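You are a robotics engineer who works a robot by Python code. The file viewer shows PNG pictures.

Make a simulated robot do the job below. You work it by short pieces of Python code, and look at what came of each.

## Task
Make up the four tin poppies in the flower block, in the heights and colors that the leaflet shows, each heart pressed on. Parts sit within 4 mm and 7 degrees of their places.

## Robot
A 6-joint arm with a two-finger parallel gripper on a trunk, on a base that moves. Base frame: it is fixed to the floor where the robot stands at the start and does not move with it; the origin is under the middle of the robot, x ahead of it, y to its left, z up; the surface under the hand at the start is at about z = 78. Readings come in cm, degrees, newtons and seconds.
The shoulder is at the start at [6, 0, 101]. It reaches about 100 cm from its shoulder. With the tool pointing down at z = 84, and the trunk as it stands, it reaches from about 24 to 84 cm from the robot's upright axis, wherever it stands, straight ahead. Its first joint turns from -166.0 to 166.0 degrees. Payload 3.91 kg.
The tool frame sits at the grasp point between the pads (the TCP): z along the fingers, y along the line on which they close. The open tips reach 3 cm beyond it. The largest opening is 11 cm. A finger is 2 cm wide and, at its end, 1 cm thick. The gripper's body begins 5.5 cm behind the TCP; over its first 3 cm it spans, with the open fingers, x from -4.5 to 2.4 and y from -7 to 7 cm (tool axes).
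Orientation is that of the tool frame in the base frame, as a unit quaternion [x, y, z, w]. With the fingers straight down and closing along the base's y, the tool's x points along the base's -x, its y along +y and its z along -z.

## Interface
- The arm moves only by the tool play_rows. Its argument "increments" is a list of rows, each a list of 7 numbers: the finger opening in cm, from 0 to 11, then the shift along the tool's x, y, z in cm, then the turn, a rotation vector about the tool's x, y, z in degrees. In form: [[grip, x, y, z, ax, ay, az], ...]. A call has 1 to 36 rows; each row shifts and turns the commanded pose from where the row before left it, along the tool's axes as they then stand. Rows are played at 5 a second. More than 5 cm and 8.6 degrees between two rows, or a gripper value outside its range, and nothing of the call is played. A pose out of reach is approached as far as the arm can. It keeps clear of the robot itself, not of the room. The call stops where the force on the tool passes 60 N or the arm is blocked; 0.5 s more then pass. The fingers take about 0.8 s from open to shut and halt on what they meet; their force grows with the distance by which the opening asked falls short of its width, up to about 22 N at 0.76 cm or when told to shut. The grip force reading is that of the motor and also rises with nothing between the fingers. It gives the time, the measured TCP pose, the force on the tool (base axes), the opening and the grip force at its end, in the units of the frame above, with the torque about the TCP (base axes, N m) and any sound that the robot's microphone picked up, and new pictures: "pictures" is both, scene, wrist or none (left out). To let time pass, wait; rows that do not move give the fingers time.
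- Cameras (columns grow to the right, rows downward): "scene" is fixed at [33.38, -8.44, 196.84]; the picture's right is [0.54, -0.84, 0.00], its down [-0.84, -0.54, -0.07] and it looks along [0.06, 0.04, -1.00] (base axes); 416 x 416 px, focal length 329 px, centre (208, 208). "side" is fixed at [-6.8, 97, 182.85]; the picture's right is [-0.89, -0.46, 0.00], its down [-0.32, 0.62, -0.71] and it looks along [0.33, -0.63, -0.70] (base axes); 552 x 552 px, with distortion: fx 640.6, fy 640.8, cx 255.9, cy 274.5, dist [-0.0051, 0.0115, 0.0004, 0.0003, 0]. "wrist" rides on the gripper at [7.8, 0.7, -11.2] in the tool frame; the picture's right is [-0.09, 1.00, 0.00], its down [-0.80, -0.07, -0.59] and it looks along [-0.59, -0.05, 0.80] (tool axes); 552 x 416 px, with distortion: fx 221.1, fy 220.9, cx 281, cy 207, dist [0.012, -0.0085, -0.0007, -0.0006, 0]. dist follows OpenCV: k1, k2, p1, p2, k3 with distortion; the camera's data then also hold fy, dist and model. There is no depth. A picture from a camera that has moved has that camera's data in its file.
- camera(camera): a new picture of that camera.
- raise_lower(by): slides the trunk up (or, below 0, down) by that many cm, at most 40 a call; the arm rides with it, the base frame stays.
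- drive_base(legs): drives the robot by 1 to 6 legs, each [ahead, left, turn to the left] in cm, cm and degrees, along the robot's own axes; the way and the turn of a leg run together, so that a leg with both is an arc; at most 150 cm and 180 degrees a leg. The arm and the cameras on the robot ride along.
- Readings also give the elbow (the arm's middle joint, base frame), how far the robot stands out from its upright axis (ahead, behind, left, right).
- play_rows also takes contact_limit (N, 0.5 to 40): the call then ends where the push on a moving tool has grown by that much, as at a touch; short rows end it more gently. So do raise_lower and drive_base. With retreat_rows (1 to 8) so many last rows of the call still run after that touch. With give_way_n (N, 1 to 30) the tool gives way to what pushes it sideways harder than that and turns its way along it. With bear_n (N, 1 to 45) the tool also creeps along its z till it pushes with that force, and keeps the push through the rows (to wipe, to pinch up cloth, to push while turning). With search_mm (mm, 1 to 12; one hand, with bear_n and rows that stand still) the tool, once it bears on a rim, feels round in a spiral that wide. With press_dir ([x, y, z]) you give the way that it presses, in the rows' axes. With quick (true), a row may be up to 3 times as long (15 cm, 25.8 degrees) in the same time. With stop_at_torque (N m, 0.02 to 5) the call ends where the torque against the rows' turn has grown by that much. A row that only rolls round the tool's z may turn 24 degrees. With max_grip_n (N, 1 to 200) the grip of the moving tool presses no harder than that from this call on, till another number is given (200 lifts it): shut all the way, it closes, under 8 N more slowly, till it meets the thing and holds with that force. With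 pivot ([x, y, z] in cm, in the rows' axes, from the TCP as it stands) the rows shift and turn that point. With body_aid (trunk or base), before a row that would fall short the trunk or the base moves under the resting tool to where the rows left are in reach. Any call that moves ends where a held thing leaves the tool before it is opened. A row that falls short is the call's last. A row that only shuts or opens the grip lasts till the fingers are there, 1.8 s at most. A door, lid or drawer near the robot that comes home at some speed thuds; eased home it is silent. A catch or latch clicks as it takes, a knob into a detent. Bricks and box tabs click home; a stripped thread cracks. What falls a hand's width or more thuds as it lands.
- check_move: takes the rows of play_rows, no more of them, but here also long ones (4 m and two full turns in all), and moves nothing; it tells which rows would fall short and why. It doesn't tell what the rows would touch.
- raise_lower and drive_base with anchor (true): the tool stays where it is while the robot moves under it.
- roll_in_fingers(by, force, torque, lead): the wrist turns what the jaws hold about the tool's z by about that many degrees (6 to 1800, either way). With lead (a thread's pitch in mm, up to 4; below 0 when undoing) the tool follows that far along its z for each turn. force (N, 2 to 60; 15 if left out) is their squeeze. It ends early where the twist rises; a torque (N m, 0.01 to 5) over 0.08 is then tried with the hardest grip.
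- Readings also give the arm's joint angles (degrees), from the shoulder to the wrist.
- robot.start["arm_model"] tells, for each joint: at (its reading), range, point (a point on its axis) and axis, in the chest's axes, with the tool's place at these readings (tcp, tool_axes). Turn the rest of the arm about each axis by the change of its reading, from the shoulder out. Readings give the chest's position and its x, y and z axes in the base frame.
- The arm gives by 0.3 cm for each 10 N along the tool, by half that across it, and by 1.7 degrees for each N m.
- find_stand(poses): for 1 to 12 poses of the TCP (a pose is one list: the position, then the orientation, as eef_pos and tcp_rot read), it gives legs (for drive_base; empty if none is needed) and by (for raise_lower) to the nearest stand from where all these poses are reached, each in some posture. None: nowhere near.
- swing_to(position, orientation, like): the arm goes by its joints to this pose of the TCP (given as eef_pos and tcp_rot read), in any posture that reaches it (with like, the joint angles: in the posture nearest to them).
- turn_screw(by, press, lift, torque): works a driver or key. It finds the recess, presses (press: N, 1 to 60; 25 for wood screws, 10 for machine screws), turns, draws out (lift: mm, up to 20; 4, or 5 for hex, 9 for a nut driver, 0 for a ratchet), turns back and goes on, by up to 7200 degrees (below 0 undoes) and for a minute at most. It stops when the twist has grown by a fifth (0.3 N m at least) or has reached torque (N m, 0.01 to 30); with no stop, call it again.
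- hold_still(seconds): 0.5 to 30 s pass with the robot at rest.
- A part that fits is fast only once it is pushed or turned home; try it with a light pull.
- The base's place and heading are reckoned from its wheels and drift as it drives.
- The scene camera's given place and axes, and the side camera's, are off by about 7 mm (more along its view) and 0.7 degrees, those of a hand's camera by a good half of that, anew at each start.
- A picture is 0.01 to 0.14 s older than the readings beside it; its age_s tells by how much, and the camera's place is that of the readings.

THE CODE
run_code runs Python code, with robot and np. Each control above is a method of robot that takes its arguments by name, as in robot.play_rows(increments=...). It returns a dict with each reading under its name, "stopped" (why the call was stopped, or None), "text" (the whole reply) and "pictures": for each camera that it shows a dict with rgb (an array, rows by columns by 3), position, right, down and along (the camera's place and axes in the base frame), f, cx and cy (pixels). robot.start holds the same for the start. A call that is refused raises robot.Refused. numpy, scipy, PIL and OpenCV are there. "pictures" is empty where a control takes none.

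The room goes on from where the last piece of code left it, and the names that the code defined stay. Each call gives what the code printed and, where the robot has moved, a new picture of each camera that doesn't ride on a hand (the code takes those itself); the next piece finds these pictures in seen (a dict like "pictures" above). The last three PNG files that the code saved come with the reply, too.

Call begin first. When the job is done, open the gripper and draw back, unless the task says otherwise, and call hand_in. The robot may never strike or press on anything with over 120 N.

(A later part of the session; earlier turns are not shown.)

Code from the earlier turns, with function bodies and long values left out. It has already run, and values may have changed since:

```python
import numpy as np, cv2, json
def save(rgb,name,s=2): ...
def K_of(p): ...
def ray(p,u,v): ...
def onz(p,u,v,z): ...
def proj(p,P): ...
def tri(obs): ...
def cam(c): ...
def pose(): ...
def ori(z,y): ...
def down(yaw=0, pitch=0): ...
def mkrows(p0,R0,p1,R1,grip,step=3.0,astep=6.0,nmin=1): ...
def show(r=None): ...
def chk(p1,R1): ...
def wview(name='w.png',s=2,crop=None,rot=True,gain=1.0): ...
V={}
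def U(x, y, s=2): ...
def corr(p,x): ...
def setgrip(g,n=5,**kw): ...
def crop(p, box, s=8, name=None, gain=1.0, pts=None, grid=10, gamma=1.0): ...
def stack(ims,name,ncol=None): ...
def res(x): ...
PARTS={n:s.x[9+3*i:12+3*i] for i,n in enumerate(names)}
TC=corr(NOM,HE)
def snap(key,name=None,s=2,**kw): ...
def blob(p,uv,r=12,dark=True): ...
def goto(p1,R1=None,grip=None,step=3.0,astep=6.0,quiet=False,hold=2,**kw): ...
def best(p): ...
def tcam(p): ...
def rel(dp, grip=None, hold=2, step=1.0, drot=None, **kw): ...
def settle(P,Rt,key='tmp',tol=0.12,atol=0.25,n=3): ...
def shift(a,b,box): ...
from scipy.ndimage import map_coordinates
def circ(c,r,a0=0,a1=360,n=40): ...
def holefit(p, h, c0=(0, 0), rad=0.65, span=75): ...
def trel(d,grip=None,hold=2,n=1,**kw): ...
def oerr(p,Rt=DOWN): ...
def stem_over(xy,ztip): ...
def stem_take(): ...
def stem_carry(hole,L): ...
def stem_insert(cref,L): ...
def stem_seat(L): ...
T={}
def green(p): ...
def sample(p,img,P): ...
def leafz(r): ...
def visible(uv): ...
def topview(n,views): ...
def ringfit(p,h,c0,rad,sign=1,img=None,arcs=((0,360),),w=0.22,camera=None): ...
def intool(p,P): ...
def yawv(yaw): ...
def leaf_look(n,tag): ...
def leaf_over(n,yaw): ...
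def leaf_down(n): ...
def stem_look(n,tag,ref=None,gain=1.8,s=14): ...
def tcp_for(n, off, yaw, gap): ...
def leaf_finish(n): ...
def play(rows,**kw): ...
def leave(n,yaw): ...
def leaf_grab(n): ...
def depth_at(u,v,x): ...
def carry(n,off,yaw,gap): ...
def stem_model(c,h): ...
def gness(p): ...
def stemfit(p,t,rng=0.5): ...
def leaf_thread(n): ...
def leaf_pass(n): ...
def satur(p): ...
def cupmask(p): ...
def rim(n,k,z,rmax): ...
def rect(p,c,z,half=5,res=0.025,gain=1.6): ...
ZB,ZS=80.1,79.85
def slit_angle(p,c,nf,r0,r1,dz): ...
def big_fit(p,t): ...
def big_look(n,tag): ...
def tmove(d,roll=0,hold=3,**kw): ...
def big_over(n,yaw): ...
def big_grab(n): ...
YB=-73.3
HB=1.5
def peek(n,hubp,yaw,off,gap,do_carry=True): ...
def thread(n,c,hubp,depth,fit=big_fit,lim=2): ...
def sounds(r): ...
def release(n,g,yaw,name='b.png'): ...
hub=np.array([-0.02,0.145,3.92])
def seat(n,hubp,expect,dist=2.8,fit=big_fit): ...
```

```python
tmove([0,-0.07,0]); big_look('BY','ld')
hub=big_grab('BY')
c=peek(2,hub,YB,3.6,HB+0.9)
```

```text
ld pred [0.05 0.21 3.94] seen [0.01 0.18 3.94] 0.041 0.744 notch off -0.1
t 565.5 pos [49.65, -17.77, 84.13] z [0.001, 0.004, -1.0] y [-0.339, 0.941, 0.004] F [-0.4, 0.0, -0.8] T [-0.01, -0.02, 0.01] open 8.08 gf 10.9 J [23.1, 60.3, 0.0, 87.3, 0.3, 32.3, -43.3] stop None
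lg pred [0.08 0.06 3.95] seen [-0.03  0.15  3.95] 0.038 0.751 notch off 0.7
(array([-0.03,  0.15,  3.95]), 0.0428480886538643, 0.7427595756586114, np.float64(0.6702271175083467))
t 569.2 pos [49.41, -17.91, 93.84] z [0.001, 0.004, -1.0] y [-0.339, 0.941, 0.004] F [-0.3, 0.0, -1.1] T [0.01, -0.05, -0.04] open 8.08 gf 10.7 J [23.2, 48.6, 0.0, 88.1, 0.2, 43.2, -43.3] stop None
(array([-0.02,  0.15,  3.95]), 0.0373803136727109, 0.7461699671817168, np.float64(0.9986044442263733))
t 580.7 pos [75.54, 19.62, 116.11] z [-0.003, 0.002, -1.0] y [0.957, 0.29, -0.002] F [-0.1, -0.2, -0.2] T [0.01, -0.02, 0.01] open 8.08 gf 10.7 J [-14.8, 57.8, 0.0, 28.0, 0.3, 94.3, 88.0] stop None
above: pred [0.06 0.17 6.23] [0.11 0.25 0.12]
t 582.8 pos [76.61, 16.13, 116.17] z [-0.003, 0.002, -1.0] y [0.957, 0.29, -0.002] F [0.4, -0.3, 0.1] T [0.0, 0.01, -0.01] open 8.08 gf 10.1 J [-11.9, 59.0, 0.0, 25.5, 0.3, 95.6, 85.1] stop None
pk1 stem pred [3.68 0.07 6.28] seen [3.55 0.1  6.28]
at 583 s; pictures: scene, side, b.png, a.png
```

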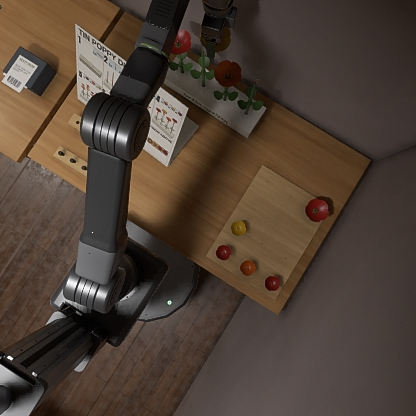

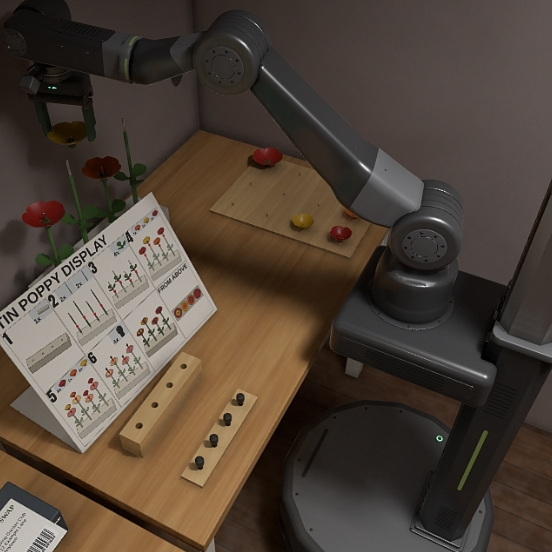

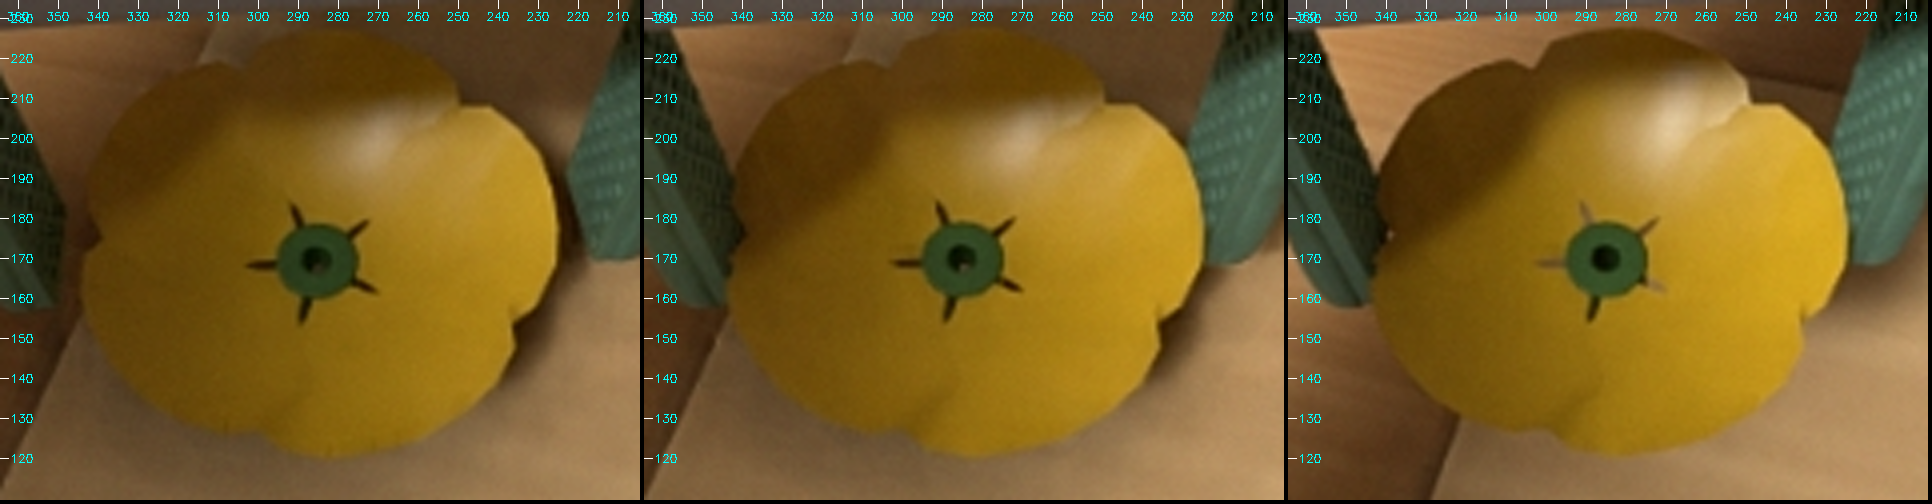

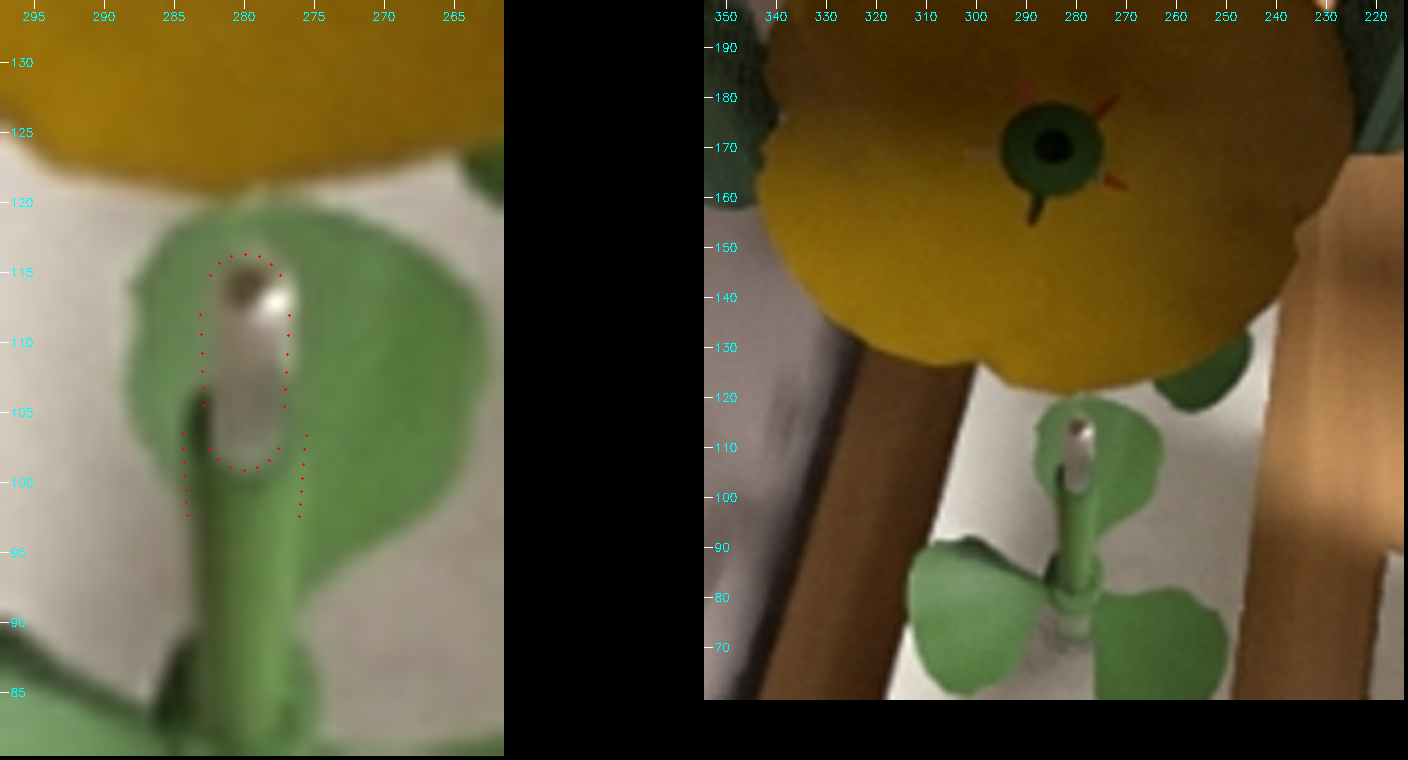

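```python
r=thread(2,np.array([3.55,0.07,6.28]),hub,0.2)
```

```text
pred over [0.1  0.22 6.43] hub [-0.02  0.15  3.95]
t 587.9 pos [75.44, 19.61, 114.1] z [-0.003, 0.002, -1.0] y [0.957, 0.29, -0.002] F [-0.4, 0.1, 0.3] T [0.01, 0.01, 0.05] open 8.08 gf 10.4 J [-14.8, 58.1, 0.0, 30.7, 0.3, 91.3, 88.0] stop None
pred [0.06 0.16 4.2 ] hub now (array([-0.02,  0.13,  3.95]), 0.03954881734525171, 0.7461904215817633)
at 588 s; pictures: scene, side, a.png
```

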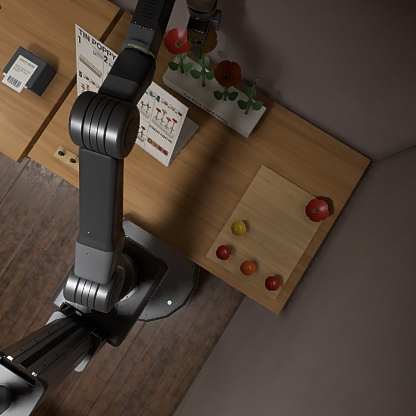

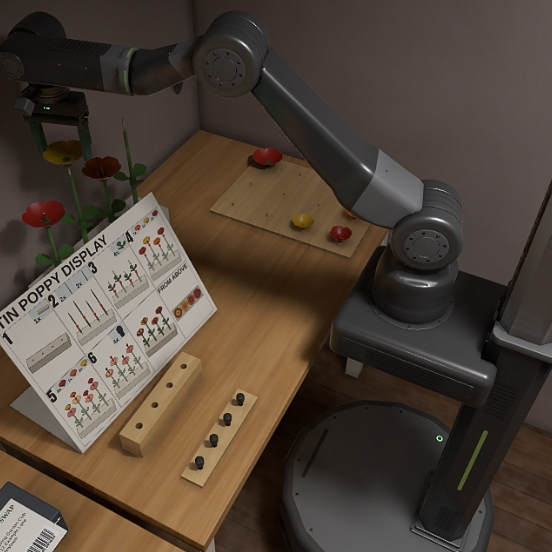

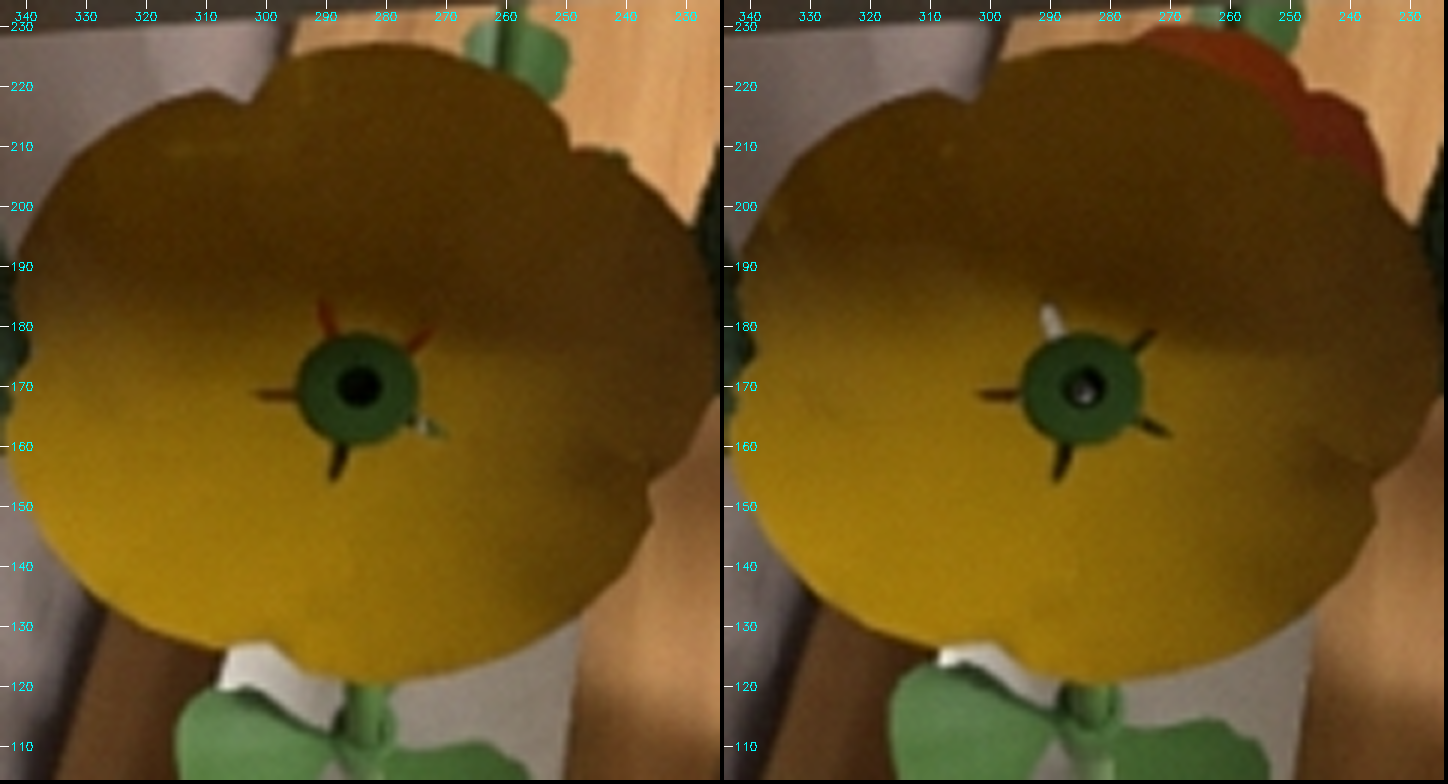

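```python
seat(2,hub,1.92)
release(2,9.2,YB)
leave(2,YB)
goto([58,-26,100],down(-73),quiet=True)
goto([59.4,-35,94],down(-73),quiet=True)
c=big_over('BR2',-73)
```

```text
t 592.6 pos [75.53, 19.61, 111.81] z [-0.003, 0.002, -1.0] y [0.957, 0.29, -0.002] F [0.3, 0.4, 0.1] T [-0.04, 0.02, 0.02] open 8.08 gf 10.8 J [-14.8, 58.7, 0.0, 32.9, 0.3, 88.4, 88.0] stop stopped in row 21: the force on the tool changed by as much as was asked; the commanded pose now lies on the row's line, as far along as the tool got
tip above hub 2.0566290098372395 hub (array([-0.02,  0.13,  3.95]), 0.06108088470326083, 0.7278174235511283)
t 606.3 pos [59.32, -37.53, 86.36] z [0.007, 0.002, -1.0] y [0.957, 0.291, 0.007] F [0.3, 0.5, 0.0] T [0.02, -0.01, 0.02] open 9.36 gf 0.2 J [35.1, 74.4, 0.0, 43.7, 0.3, 61.5, 37.9] stop None
lo pred [ 0.13 -0.01  6.26] seen [-0.1   0.08  6.26] 0.033 0.802 notch off -1.5
lo2 pred [-0.02 -0.08  6.19] seen [-0.06  0.12  6.19] 0.038 0.791 notch off -0.2
t 609.2 pos [59.27, -37.76, 84.09] z [0.004, 0.002, -1.0] y [0.95, 0.311, 0.004] F [0.7, 0.2, -0.5] T [-0.01, -0.03, -0.02] open 9.36 gf 0.0 J [35.2, 76.6, 0.0, 42.9, 0.3, 60.3, 36.4] stop None
ld pred [0.15 0.07 3.96] seen [-0.03  0.21  3.96] 0.041 0.791 notch off -0.2
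ld pred [ 0.08 -0.07  3.92] seen [-0.05  0.09  3.92] 0.043 0.806 notch off -0.1
at 610 s; pictures: scene, side, b.png, a.png
```

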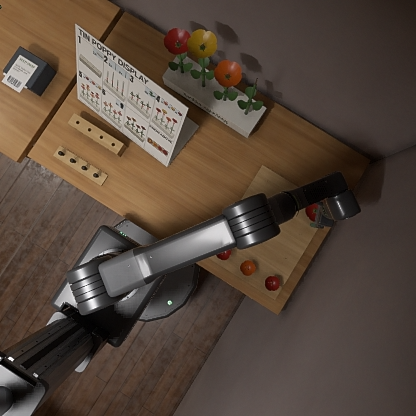

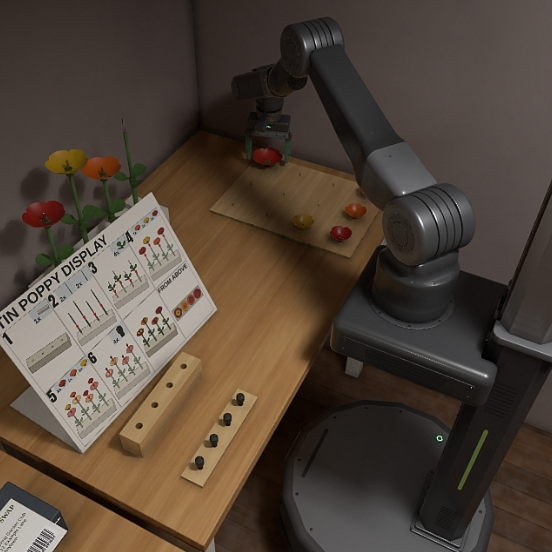

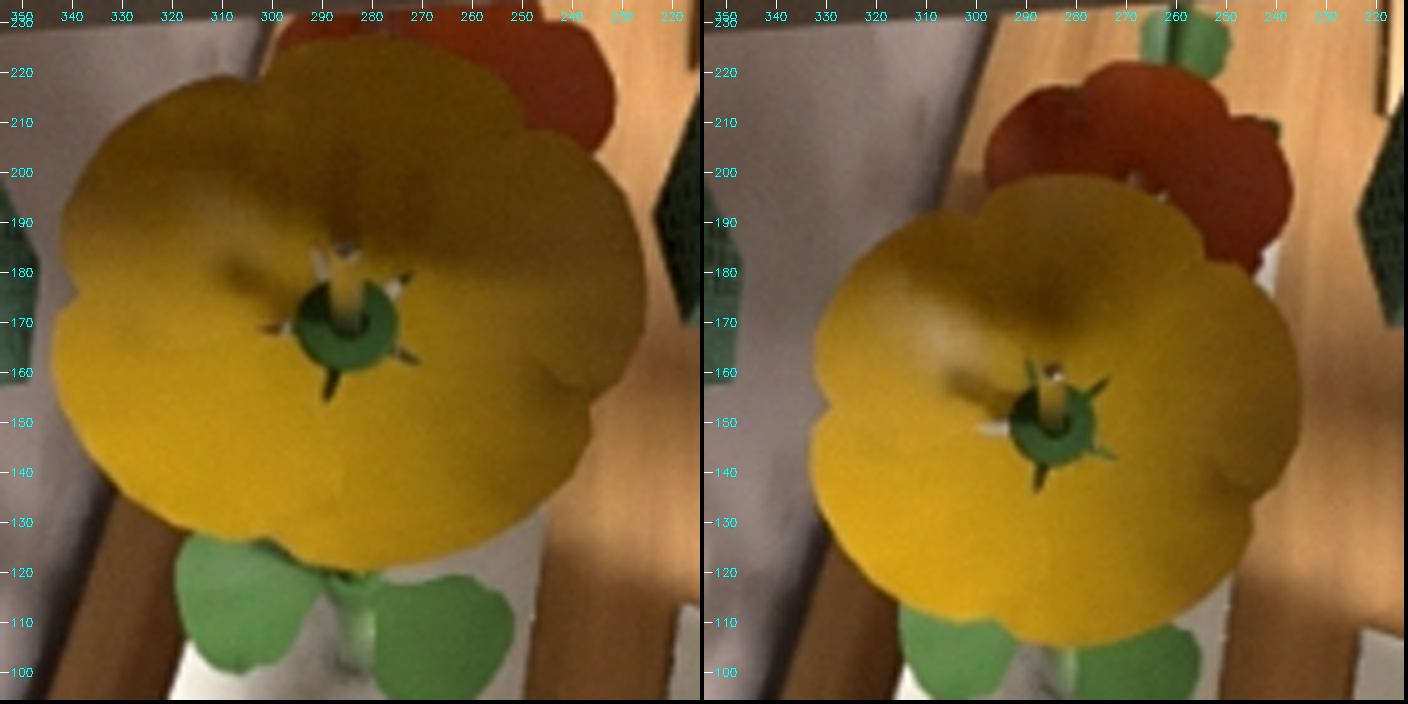

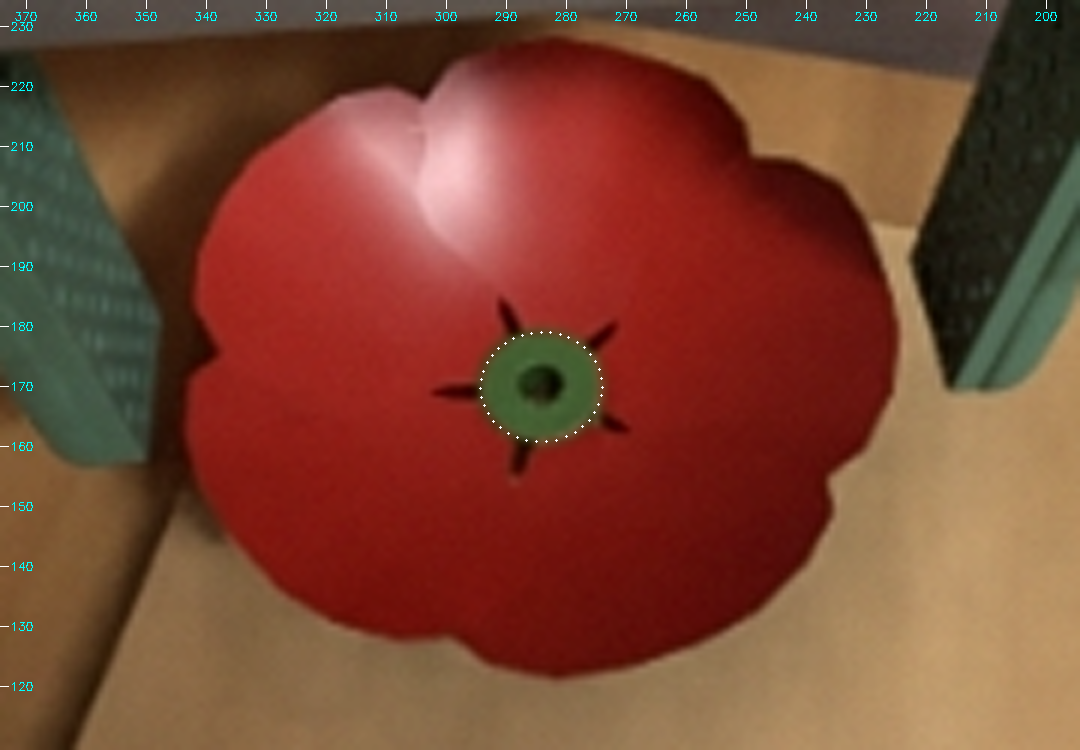

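```python
hub=big_grab('BR2')
c=peek(4,hub,YB,3.6,HB+0.9)
```

```text
t 614.0 pos [59.43, -37.67, 83.98] z [0.001, 0.002, -1.0] y [0.95, 0.311, 0.002] F [0.5, -0.4, 1.0] T [-0.02, -0.01, -0.01] open 8.1 gf 10.5 J [35.1, 76.7, 0.0, 42.6, 0.2, 60.5, 36.6] stop None
lg pred [0.12 0.02 3.88] seen [0.05 0.12 3.88] 0.035 0.802 notch off 0.0
(array([0.05, 0.13, 3.88]), 0.02875018205179693, 0.7954225226118914, np.float64(0.0062468480807780224))
t 617.7 pos [59.39, -37.71, 93.95] z [0.001, 0.004, -1.0] y [0.95, 0.311, 0.002] F [0.6, -0.3, -0.2] T [-0.01, -0.04, 0.01] open 8.1 gf 10.6 J [35.2, 68.1, 0.0, 43.8, 0.2, 68.0, 36.5] stop None
(array([0.06, 0.12, 3.88]), 0.020236701802008976, 0.7877212490857659, np.float64(2.0384252902871793))
t 626.1 pos [74.94, 1.39, 116.19] z [-0.001, -0.002, -1.0] y [0.958, 0.288, -0.002] F [0.5, 0.2, -0.5] T [0.02, -0.04, 0.02] open 8.1 gf 10.1 J [-0.1, 55.3, 0.0, 32.8, -0.1, 91.7, 73.4] stop None
above: pred [0.3  0.17 6.24] [-0.07 -0.07 -0.  ]
t 628.2 pos [76.02, -1.84, 116.21] z [-0.005, -0.006, -1.0] y [0.96, 0.28, -0.006] F [0.2, -1.4, -0.1] T [-0.03, 0.01, 0.02] open 8.1 gf 10.0 J [2.4, 58.1, 0.0, 27.3, -0.4, 94.7, 71.3] stop None
pk1 stem pred [3.66 0.13 6.29] seen [3.55 0.31 6.29]
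at 628 s; pictures: scene, side, b.png, a.png
```

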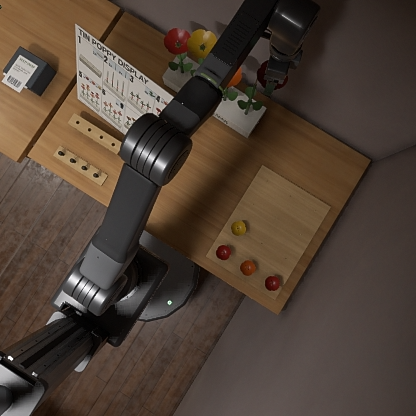

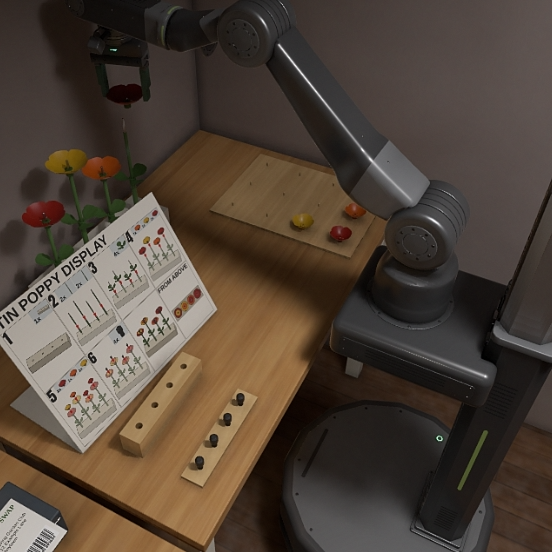

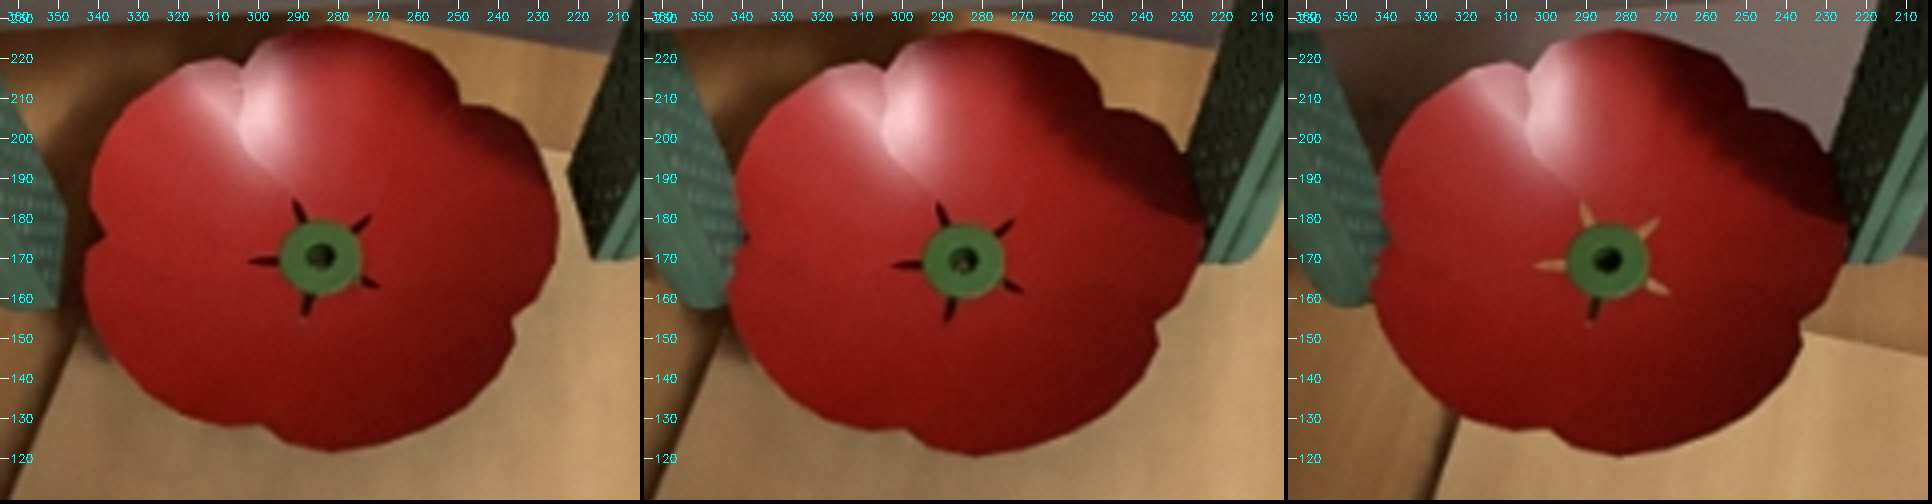

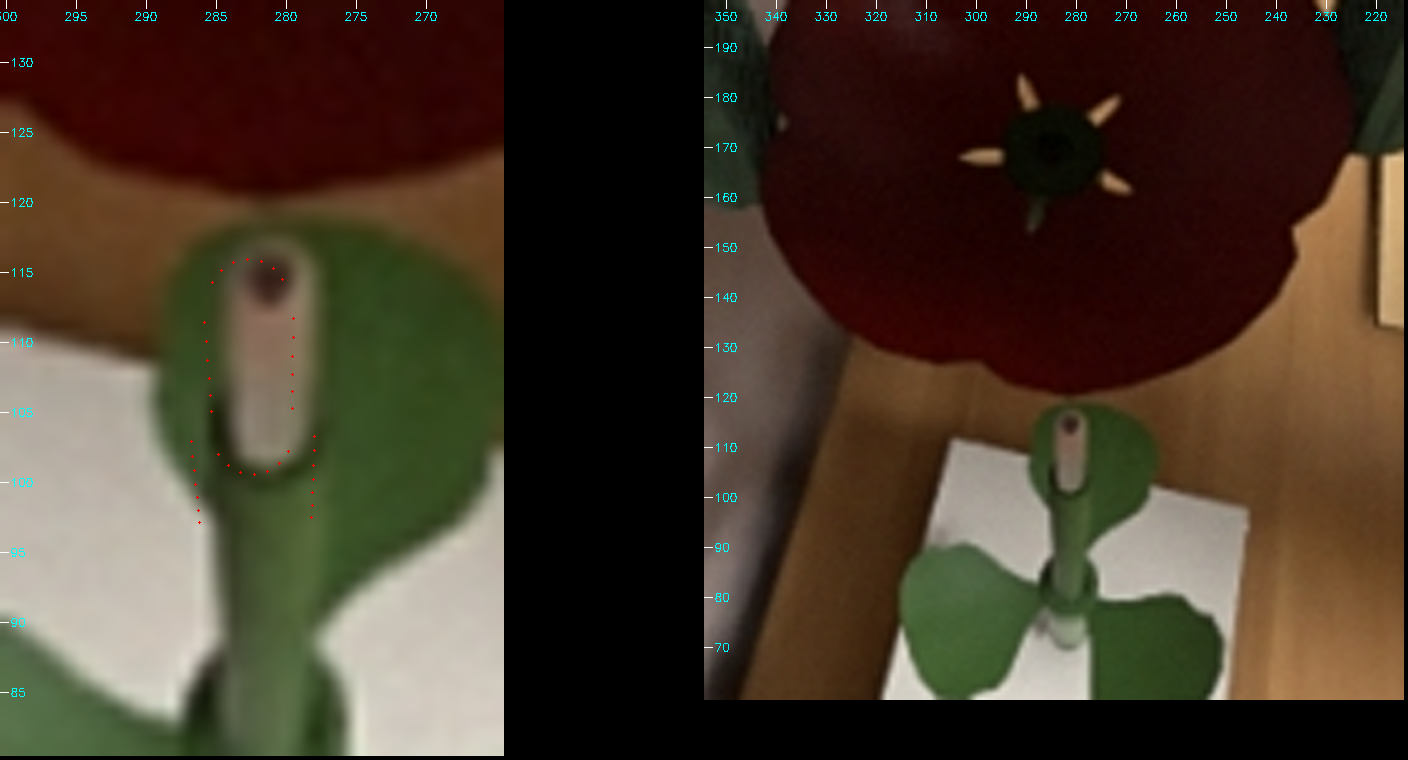

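```python
print(onz(TC,279.9,113.8,6.28),onz(TC,279.7,114.4,6.27))
c=onz(TC,281.1,114.4,6.29); print(c)
r=thread(4,c,hub,0.2)
```

```text
[3.51 0.09 6.28] [3.48 0.07 6.27]
[3.46 0.18 6.29]
pred over [0.28 0.16 6.31] hub [0.06 0.12 3.88]
t 631.8 pos [75.04, 1.43, 115.41] z [-0.005, -0.006, -1.0] y [0.96, 0.28, -0.006] F [-0.2, -0.3, -1.2] T [-0.01, 0.01, -0.01] open 8.1 gf 10.5 J [-0.2, 55.9, 0.0, 33.1, -0.4, 91.3, 74.0] stop stopped in row 8: the force on the tool changed by as much as was asked; the commanded pose now lies on the row's line, as far along as the tool got
pred [0.31 0.15 5.48] hub now (array([0.03, 0.15, 3.88]), 0.06789652776961734, 0.7388287425796403)
at 632 s; pictures: scene, side, a.png
```

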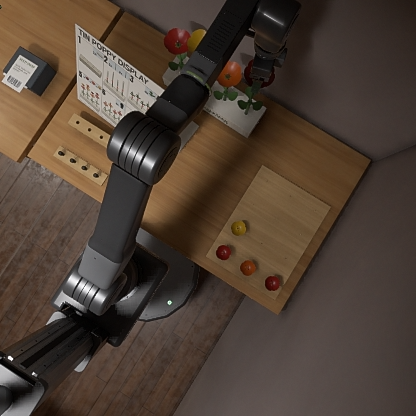

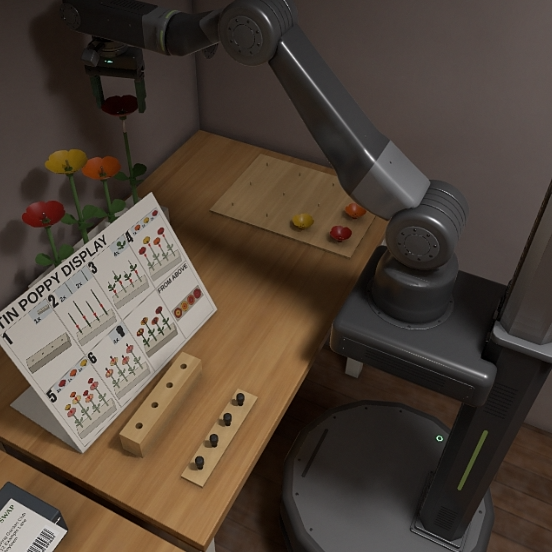

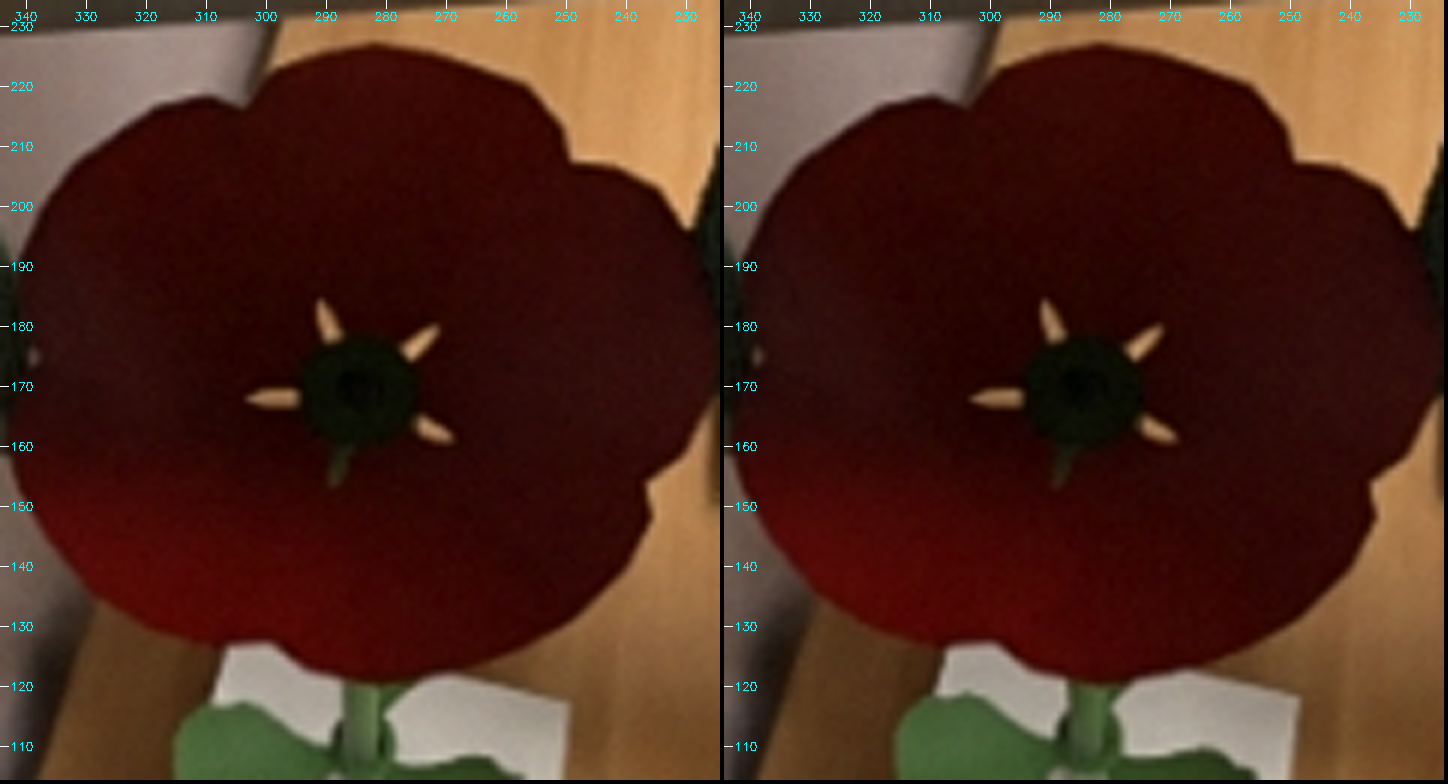

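```python
rel([0,0,0.4]); trel([0.12,0,0],hold=3)
p=snap('th0'); t=intool(p,T[4]); print(t)
r=rel([0,0,-(t[2]-hub[2]-0.2)],step=0.12,contact_limit=2); show()
q=snap('th1'); print(intool(q,T[4]))
stack([crop(a,(225,105,345,235),6,gain=2.5) for a in (p,q)],'a.png')
```

```text
[ 0.2 -0.   5.9]
t 637.2 pos [75.14, 1.54, 114.04] z [-0.005, -0.006, -1.0] y [0.96, 0.28, -0.006] F [-0.5, 0.9, 0.4] T [-0.01, 0.0, 0.02] open 8.1 gf 10.5 J [-0.3, 56.2, 0.0, 34.5, -0.4, 89.5, 74.1] stop None
[0.2  0.03 4.12]
at 637 s; pictures: scene, side, a.png
```

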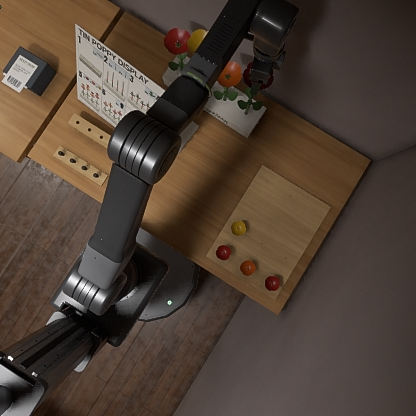

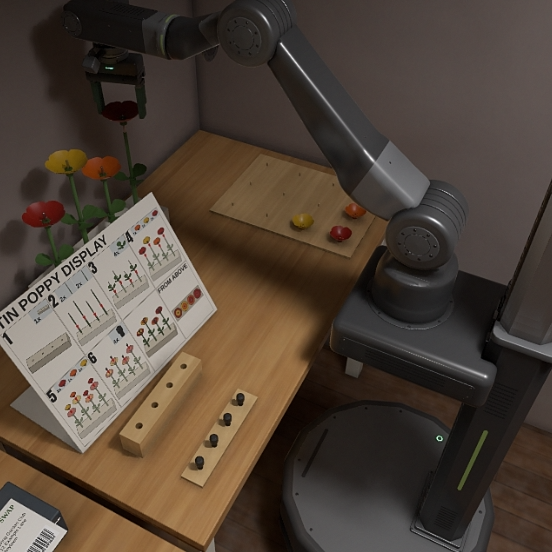

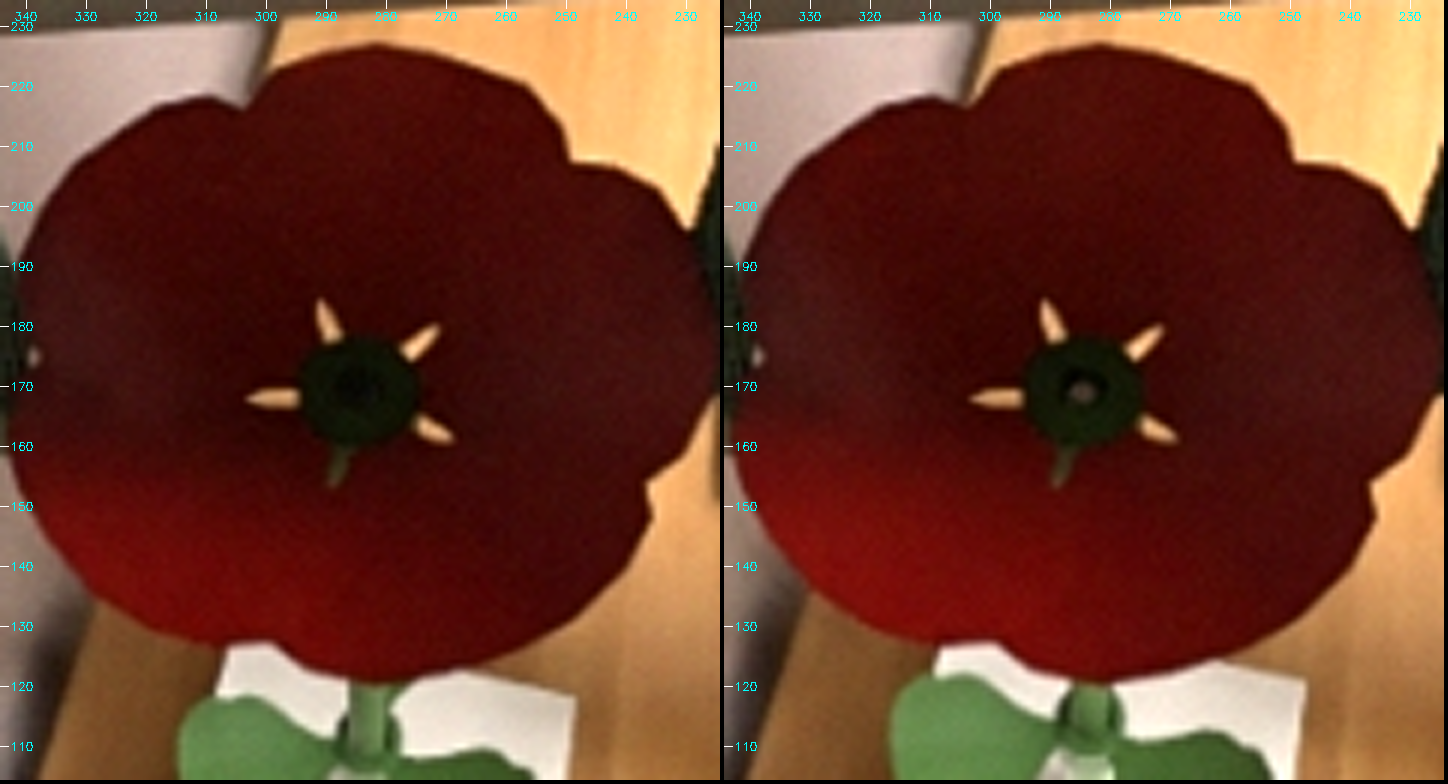

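```python
seat(4,hub,1.92)
release(4,9.2,YB)
leave(4,YB)
def small_fit(p,t):
    g=p['rgb'].astype(float).max(2)
    # coarse: dark ring on a bright hub
    o=np.arange(-0.5,0.51,0.04); O=np.array([[a,b,0] for a in o for b in o])+t
    a=np.radians(np.arange(0,360,20)); u=np.c_[np.cos(a),np.sin(a),0*a]
    def ringv(r_):
        uv=proj(TC,(O[:,None]+r_*u[None]).reshape(-1,3)); return map_coordinates(g,[uv[:,1],uv[:,0]],order=1).reshape(len(O),-1).mean(1)
    c=O[np.argmax(ringv(0.4)-ringv(0.2))]
    c,e,rr=ringfit(p,t[2],c,0.29,1,img=g,w=0.12); c=np.array([*c,t[2]])
    sa=slit_angle(p,c,4,0.72,0.9,0.0)
    return c,e,rr,(sa+45)%90-45
def small_look(n,tag):
    p=snap(tag); t=intool(p,[*PARTS[n][:2],ZS]); c,e,rr,da=small_fit(p,t)
    print(tag,'pred',t,'seen',c,round(e,3),round(rr,3),'notch off',round(da,1)); return p,c,da
def small_over(n,yaw):
    P=np.array([*PARTS[n][:2],0])
    goto(P+[0,0,90],down(yaw),grip=6.6,quiet=True)
    goto(P+[0,0,86.0],down(yaw))
    p,c,da=small_look(n,'lo'); tmove([c[0],c[1],0],da if abs(da)>1 else 0)
    p,c,da=small_look(n,'lo2')
    if abs(da)>2: tmove([c[0],c[1],0],da); p,c,da=small_look(n,'lo2')
    r=rel([0,0,83.6-best(p)[0][2]],step=0.4,contact_limit=2.5); show(); assert not r['stopped']
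    p,c,da=small_look(n,'ld')
    if abs(c[1])>0.04 or abs(c[0])>0.08:
        tmove([c[0],c[1],0]); p,c,da=small_look(n,'ld')
    crop(p,(215,120,355,225),7,'a.png',gain=1.6,pts=[(proj(TC,circ(c,.29)),(255,255,255),1)])
    return c
goto([42,-16,100],down(-30),quiet=True)
c=small_over('SY',-40)
```

```text
t 641.7 pos [75.01, 1.48, 111.94] z [-0.005, -0.006, -1.0] y [0.96, 0.28, -0.006] F [0.8, 0.1, 0.2] T [-0.01, -0.04, 0.04] open 8.1 gf 10.7 J [-0.3, 56.8, 0.0, 36.7, -0.4, 86.7, 74.1] stop stopped in row 20: the force on the tool changed by as much as was asked; the commanded pose now lies on the row's line, as far along as the tool got
tip above hub 1.8806724371758357 hub (array([0.08, 0.14, 3.88]), 0.0706281860905792, 0.7284570550326462)
t 652.9 pos [39.68, -17.87, 86.15] z [-0.004, 0.006, -1.0] y [0.643, 0.766, 0.002] F [-0.6, 0.8, -0.6] T [-0.04, 0.01, -0.02] open 6.57 gf 0.0 J [28.5, 53.6, 0.0, 102.2, 0.4, 24.5, 11.1] stop None
lo pred [ 0.18 -0.07  6.28] seen [ 0.16 -0.08  6.28] 0.024 0.29 notch off 6.4
lo2 pred [-0.09  0.    6.22] seen [ 0.01 -0.09  6.22] 0.023 0.29 notch off -0.3
t 656.2 pos [39.56, -17.6, 83.6] z [-0.002, 0.005, -1.0] y [0.723, 0.691, 0.002] F [0.4, 0.6, 0.1] T [0.01, 0.01, 0.03] open 6.57 gf 0.0 J [28.3, 57.0, 0.0, 102.2, 0.1, 20.9, 18.1] stop None
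ld pred [-0.01 -0.13  3.78] seen [-0.04 -0.09  3.78] 0.02 0.285 notch off -0.9
ld pred [ 0.02 -0.04  3.76] seen [ 0.01 -0.    3.76] 0.024 0.291 notch off -0.9
at 657 s; pictures: scene, side, b.png, a.png
```

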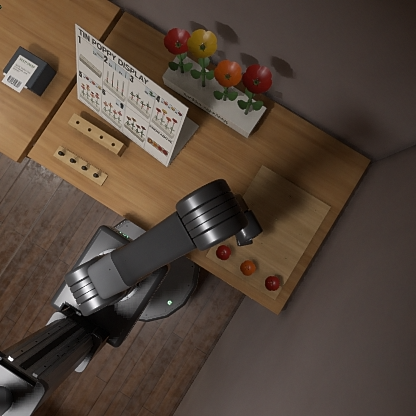

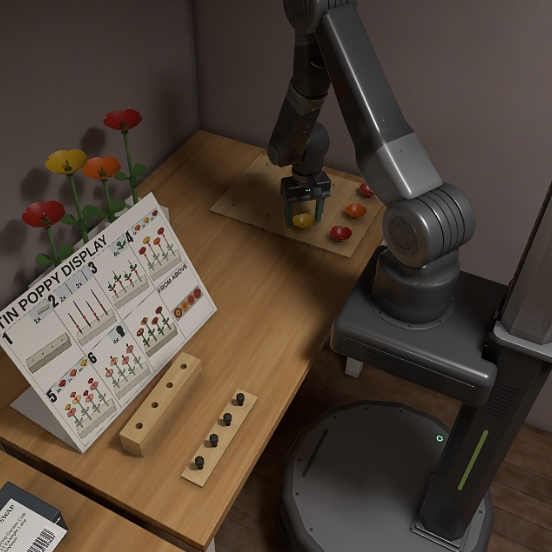

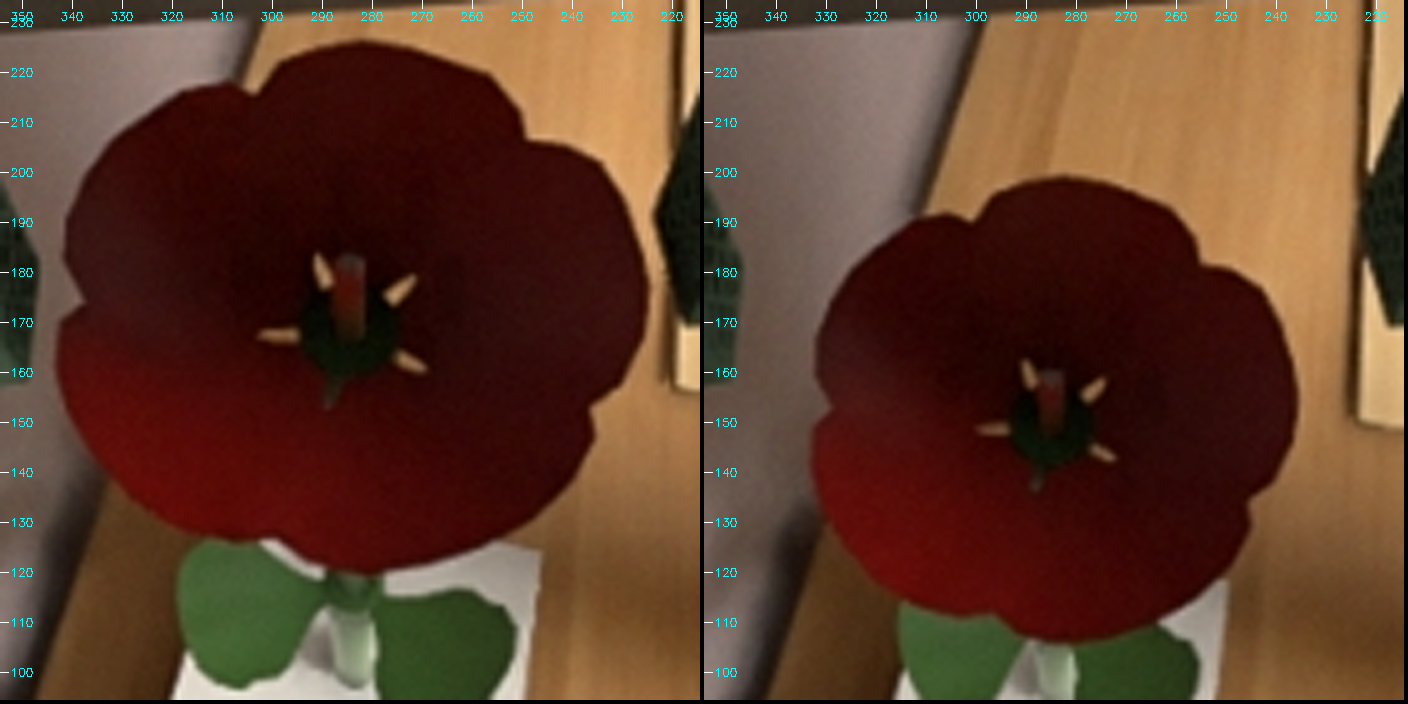

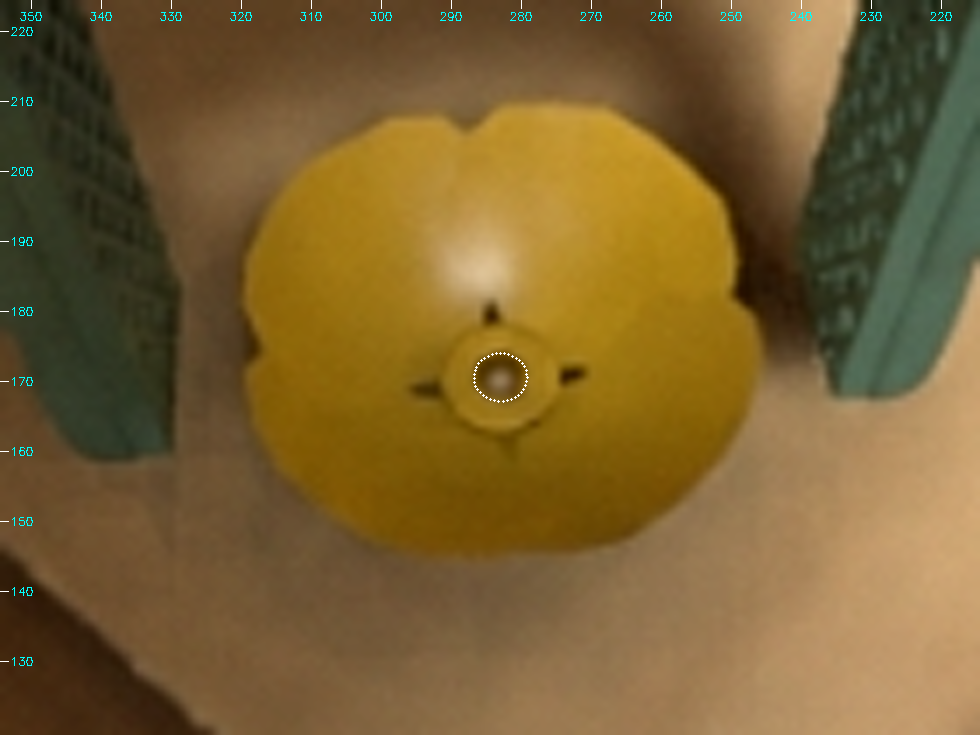

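```python
def small_grab(n):
    r=setgrip(0,9,max_grip_n=7); r=setgrip(0,4,max_grip_n=12); show()
    q,c2,da=small_look(n,'lg')
    assert 4.5<r['opening']<5.6
    r=rel([0,0,3],step=0.4,contact_limit=4); assert not r['stopped']
    q2=snap('lh'); print(small_fit(q2,c2))
    r=rel([0,0,7],step=1.5); show()
    q3=snap('lh2'); c3=small_fit(q3,c2); print(c3)
    stack([crop(a,(230,130,340,225),5,gain=1.6) for a in (V['ld'],q,q3)],'b.png')
    return c3[0]
rel([0,0,-0.2]); small_look('SY','ld')
hub=small_grab('SY')
```

```text
ld pred [0.   0.02 3.52] seen [ 0.04 -0.05  3.52] 0.022 0.29 notch off -2.2
t 661.9 pos [39.48, -17.72, 83.42] z [0.001, 0.006, -1.0] y [0.724, 0.689, 0.005] F [0.0, -0.2, -0.1] T [0.01, 0.05, 0.0] open 4.99 gf 10.3 J [28.5, 57.4, 0.0, 101.7, 0.7, 21.0, 17.2] stop None
lg pred [0.04 0.06 3.58] seen [-0.03 -0.    3.58] 0.022 0.29 notch off 0.9
(array([-0.04,  0.01,  3.58]), 0.026759501571035765, 0.289962705129131, np.float64(0.044790189144599424))
t 665.7 pos [39.42, -17.69, 93.21] z [0.001, 0.006, -1.0] y [0.724, 0.689, 0.005] F [-1.2, -0.4, 0.2] T [0.03, -0.02, 0.0] open 4.99 gf 10.5 J [28.6, 43.4, 0.0, 103.1, 0.5, 33.7, 17.4] stop None
(array([-0.05, -0.  ,  3.58]), 0.020575528502753588, 0.27707872085472385, np.float64(33.53285728355627))
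at 666 s; pictures: scene, side, b.png
```

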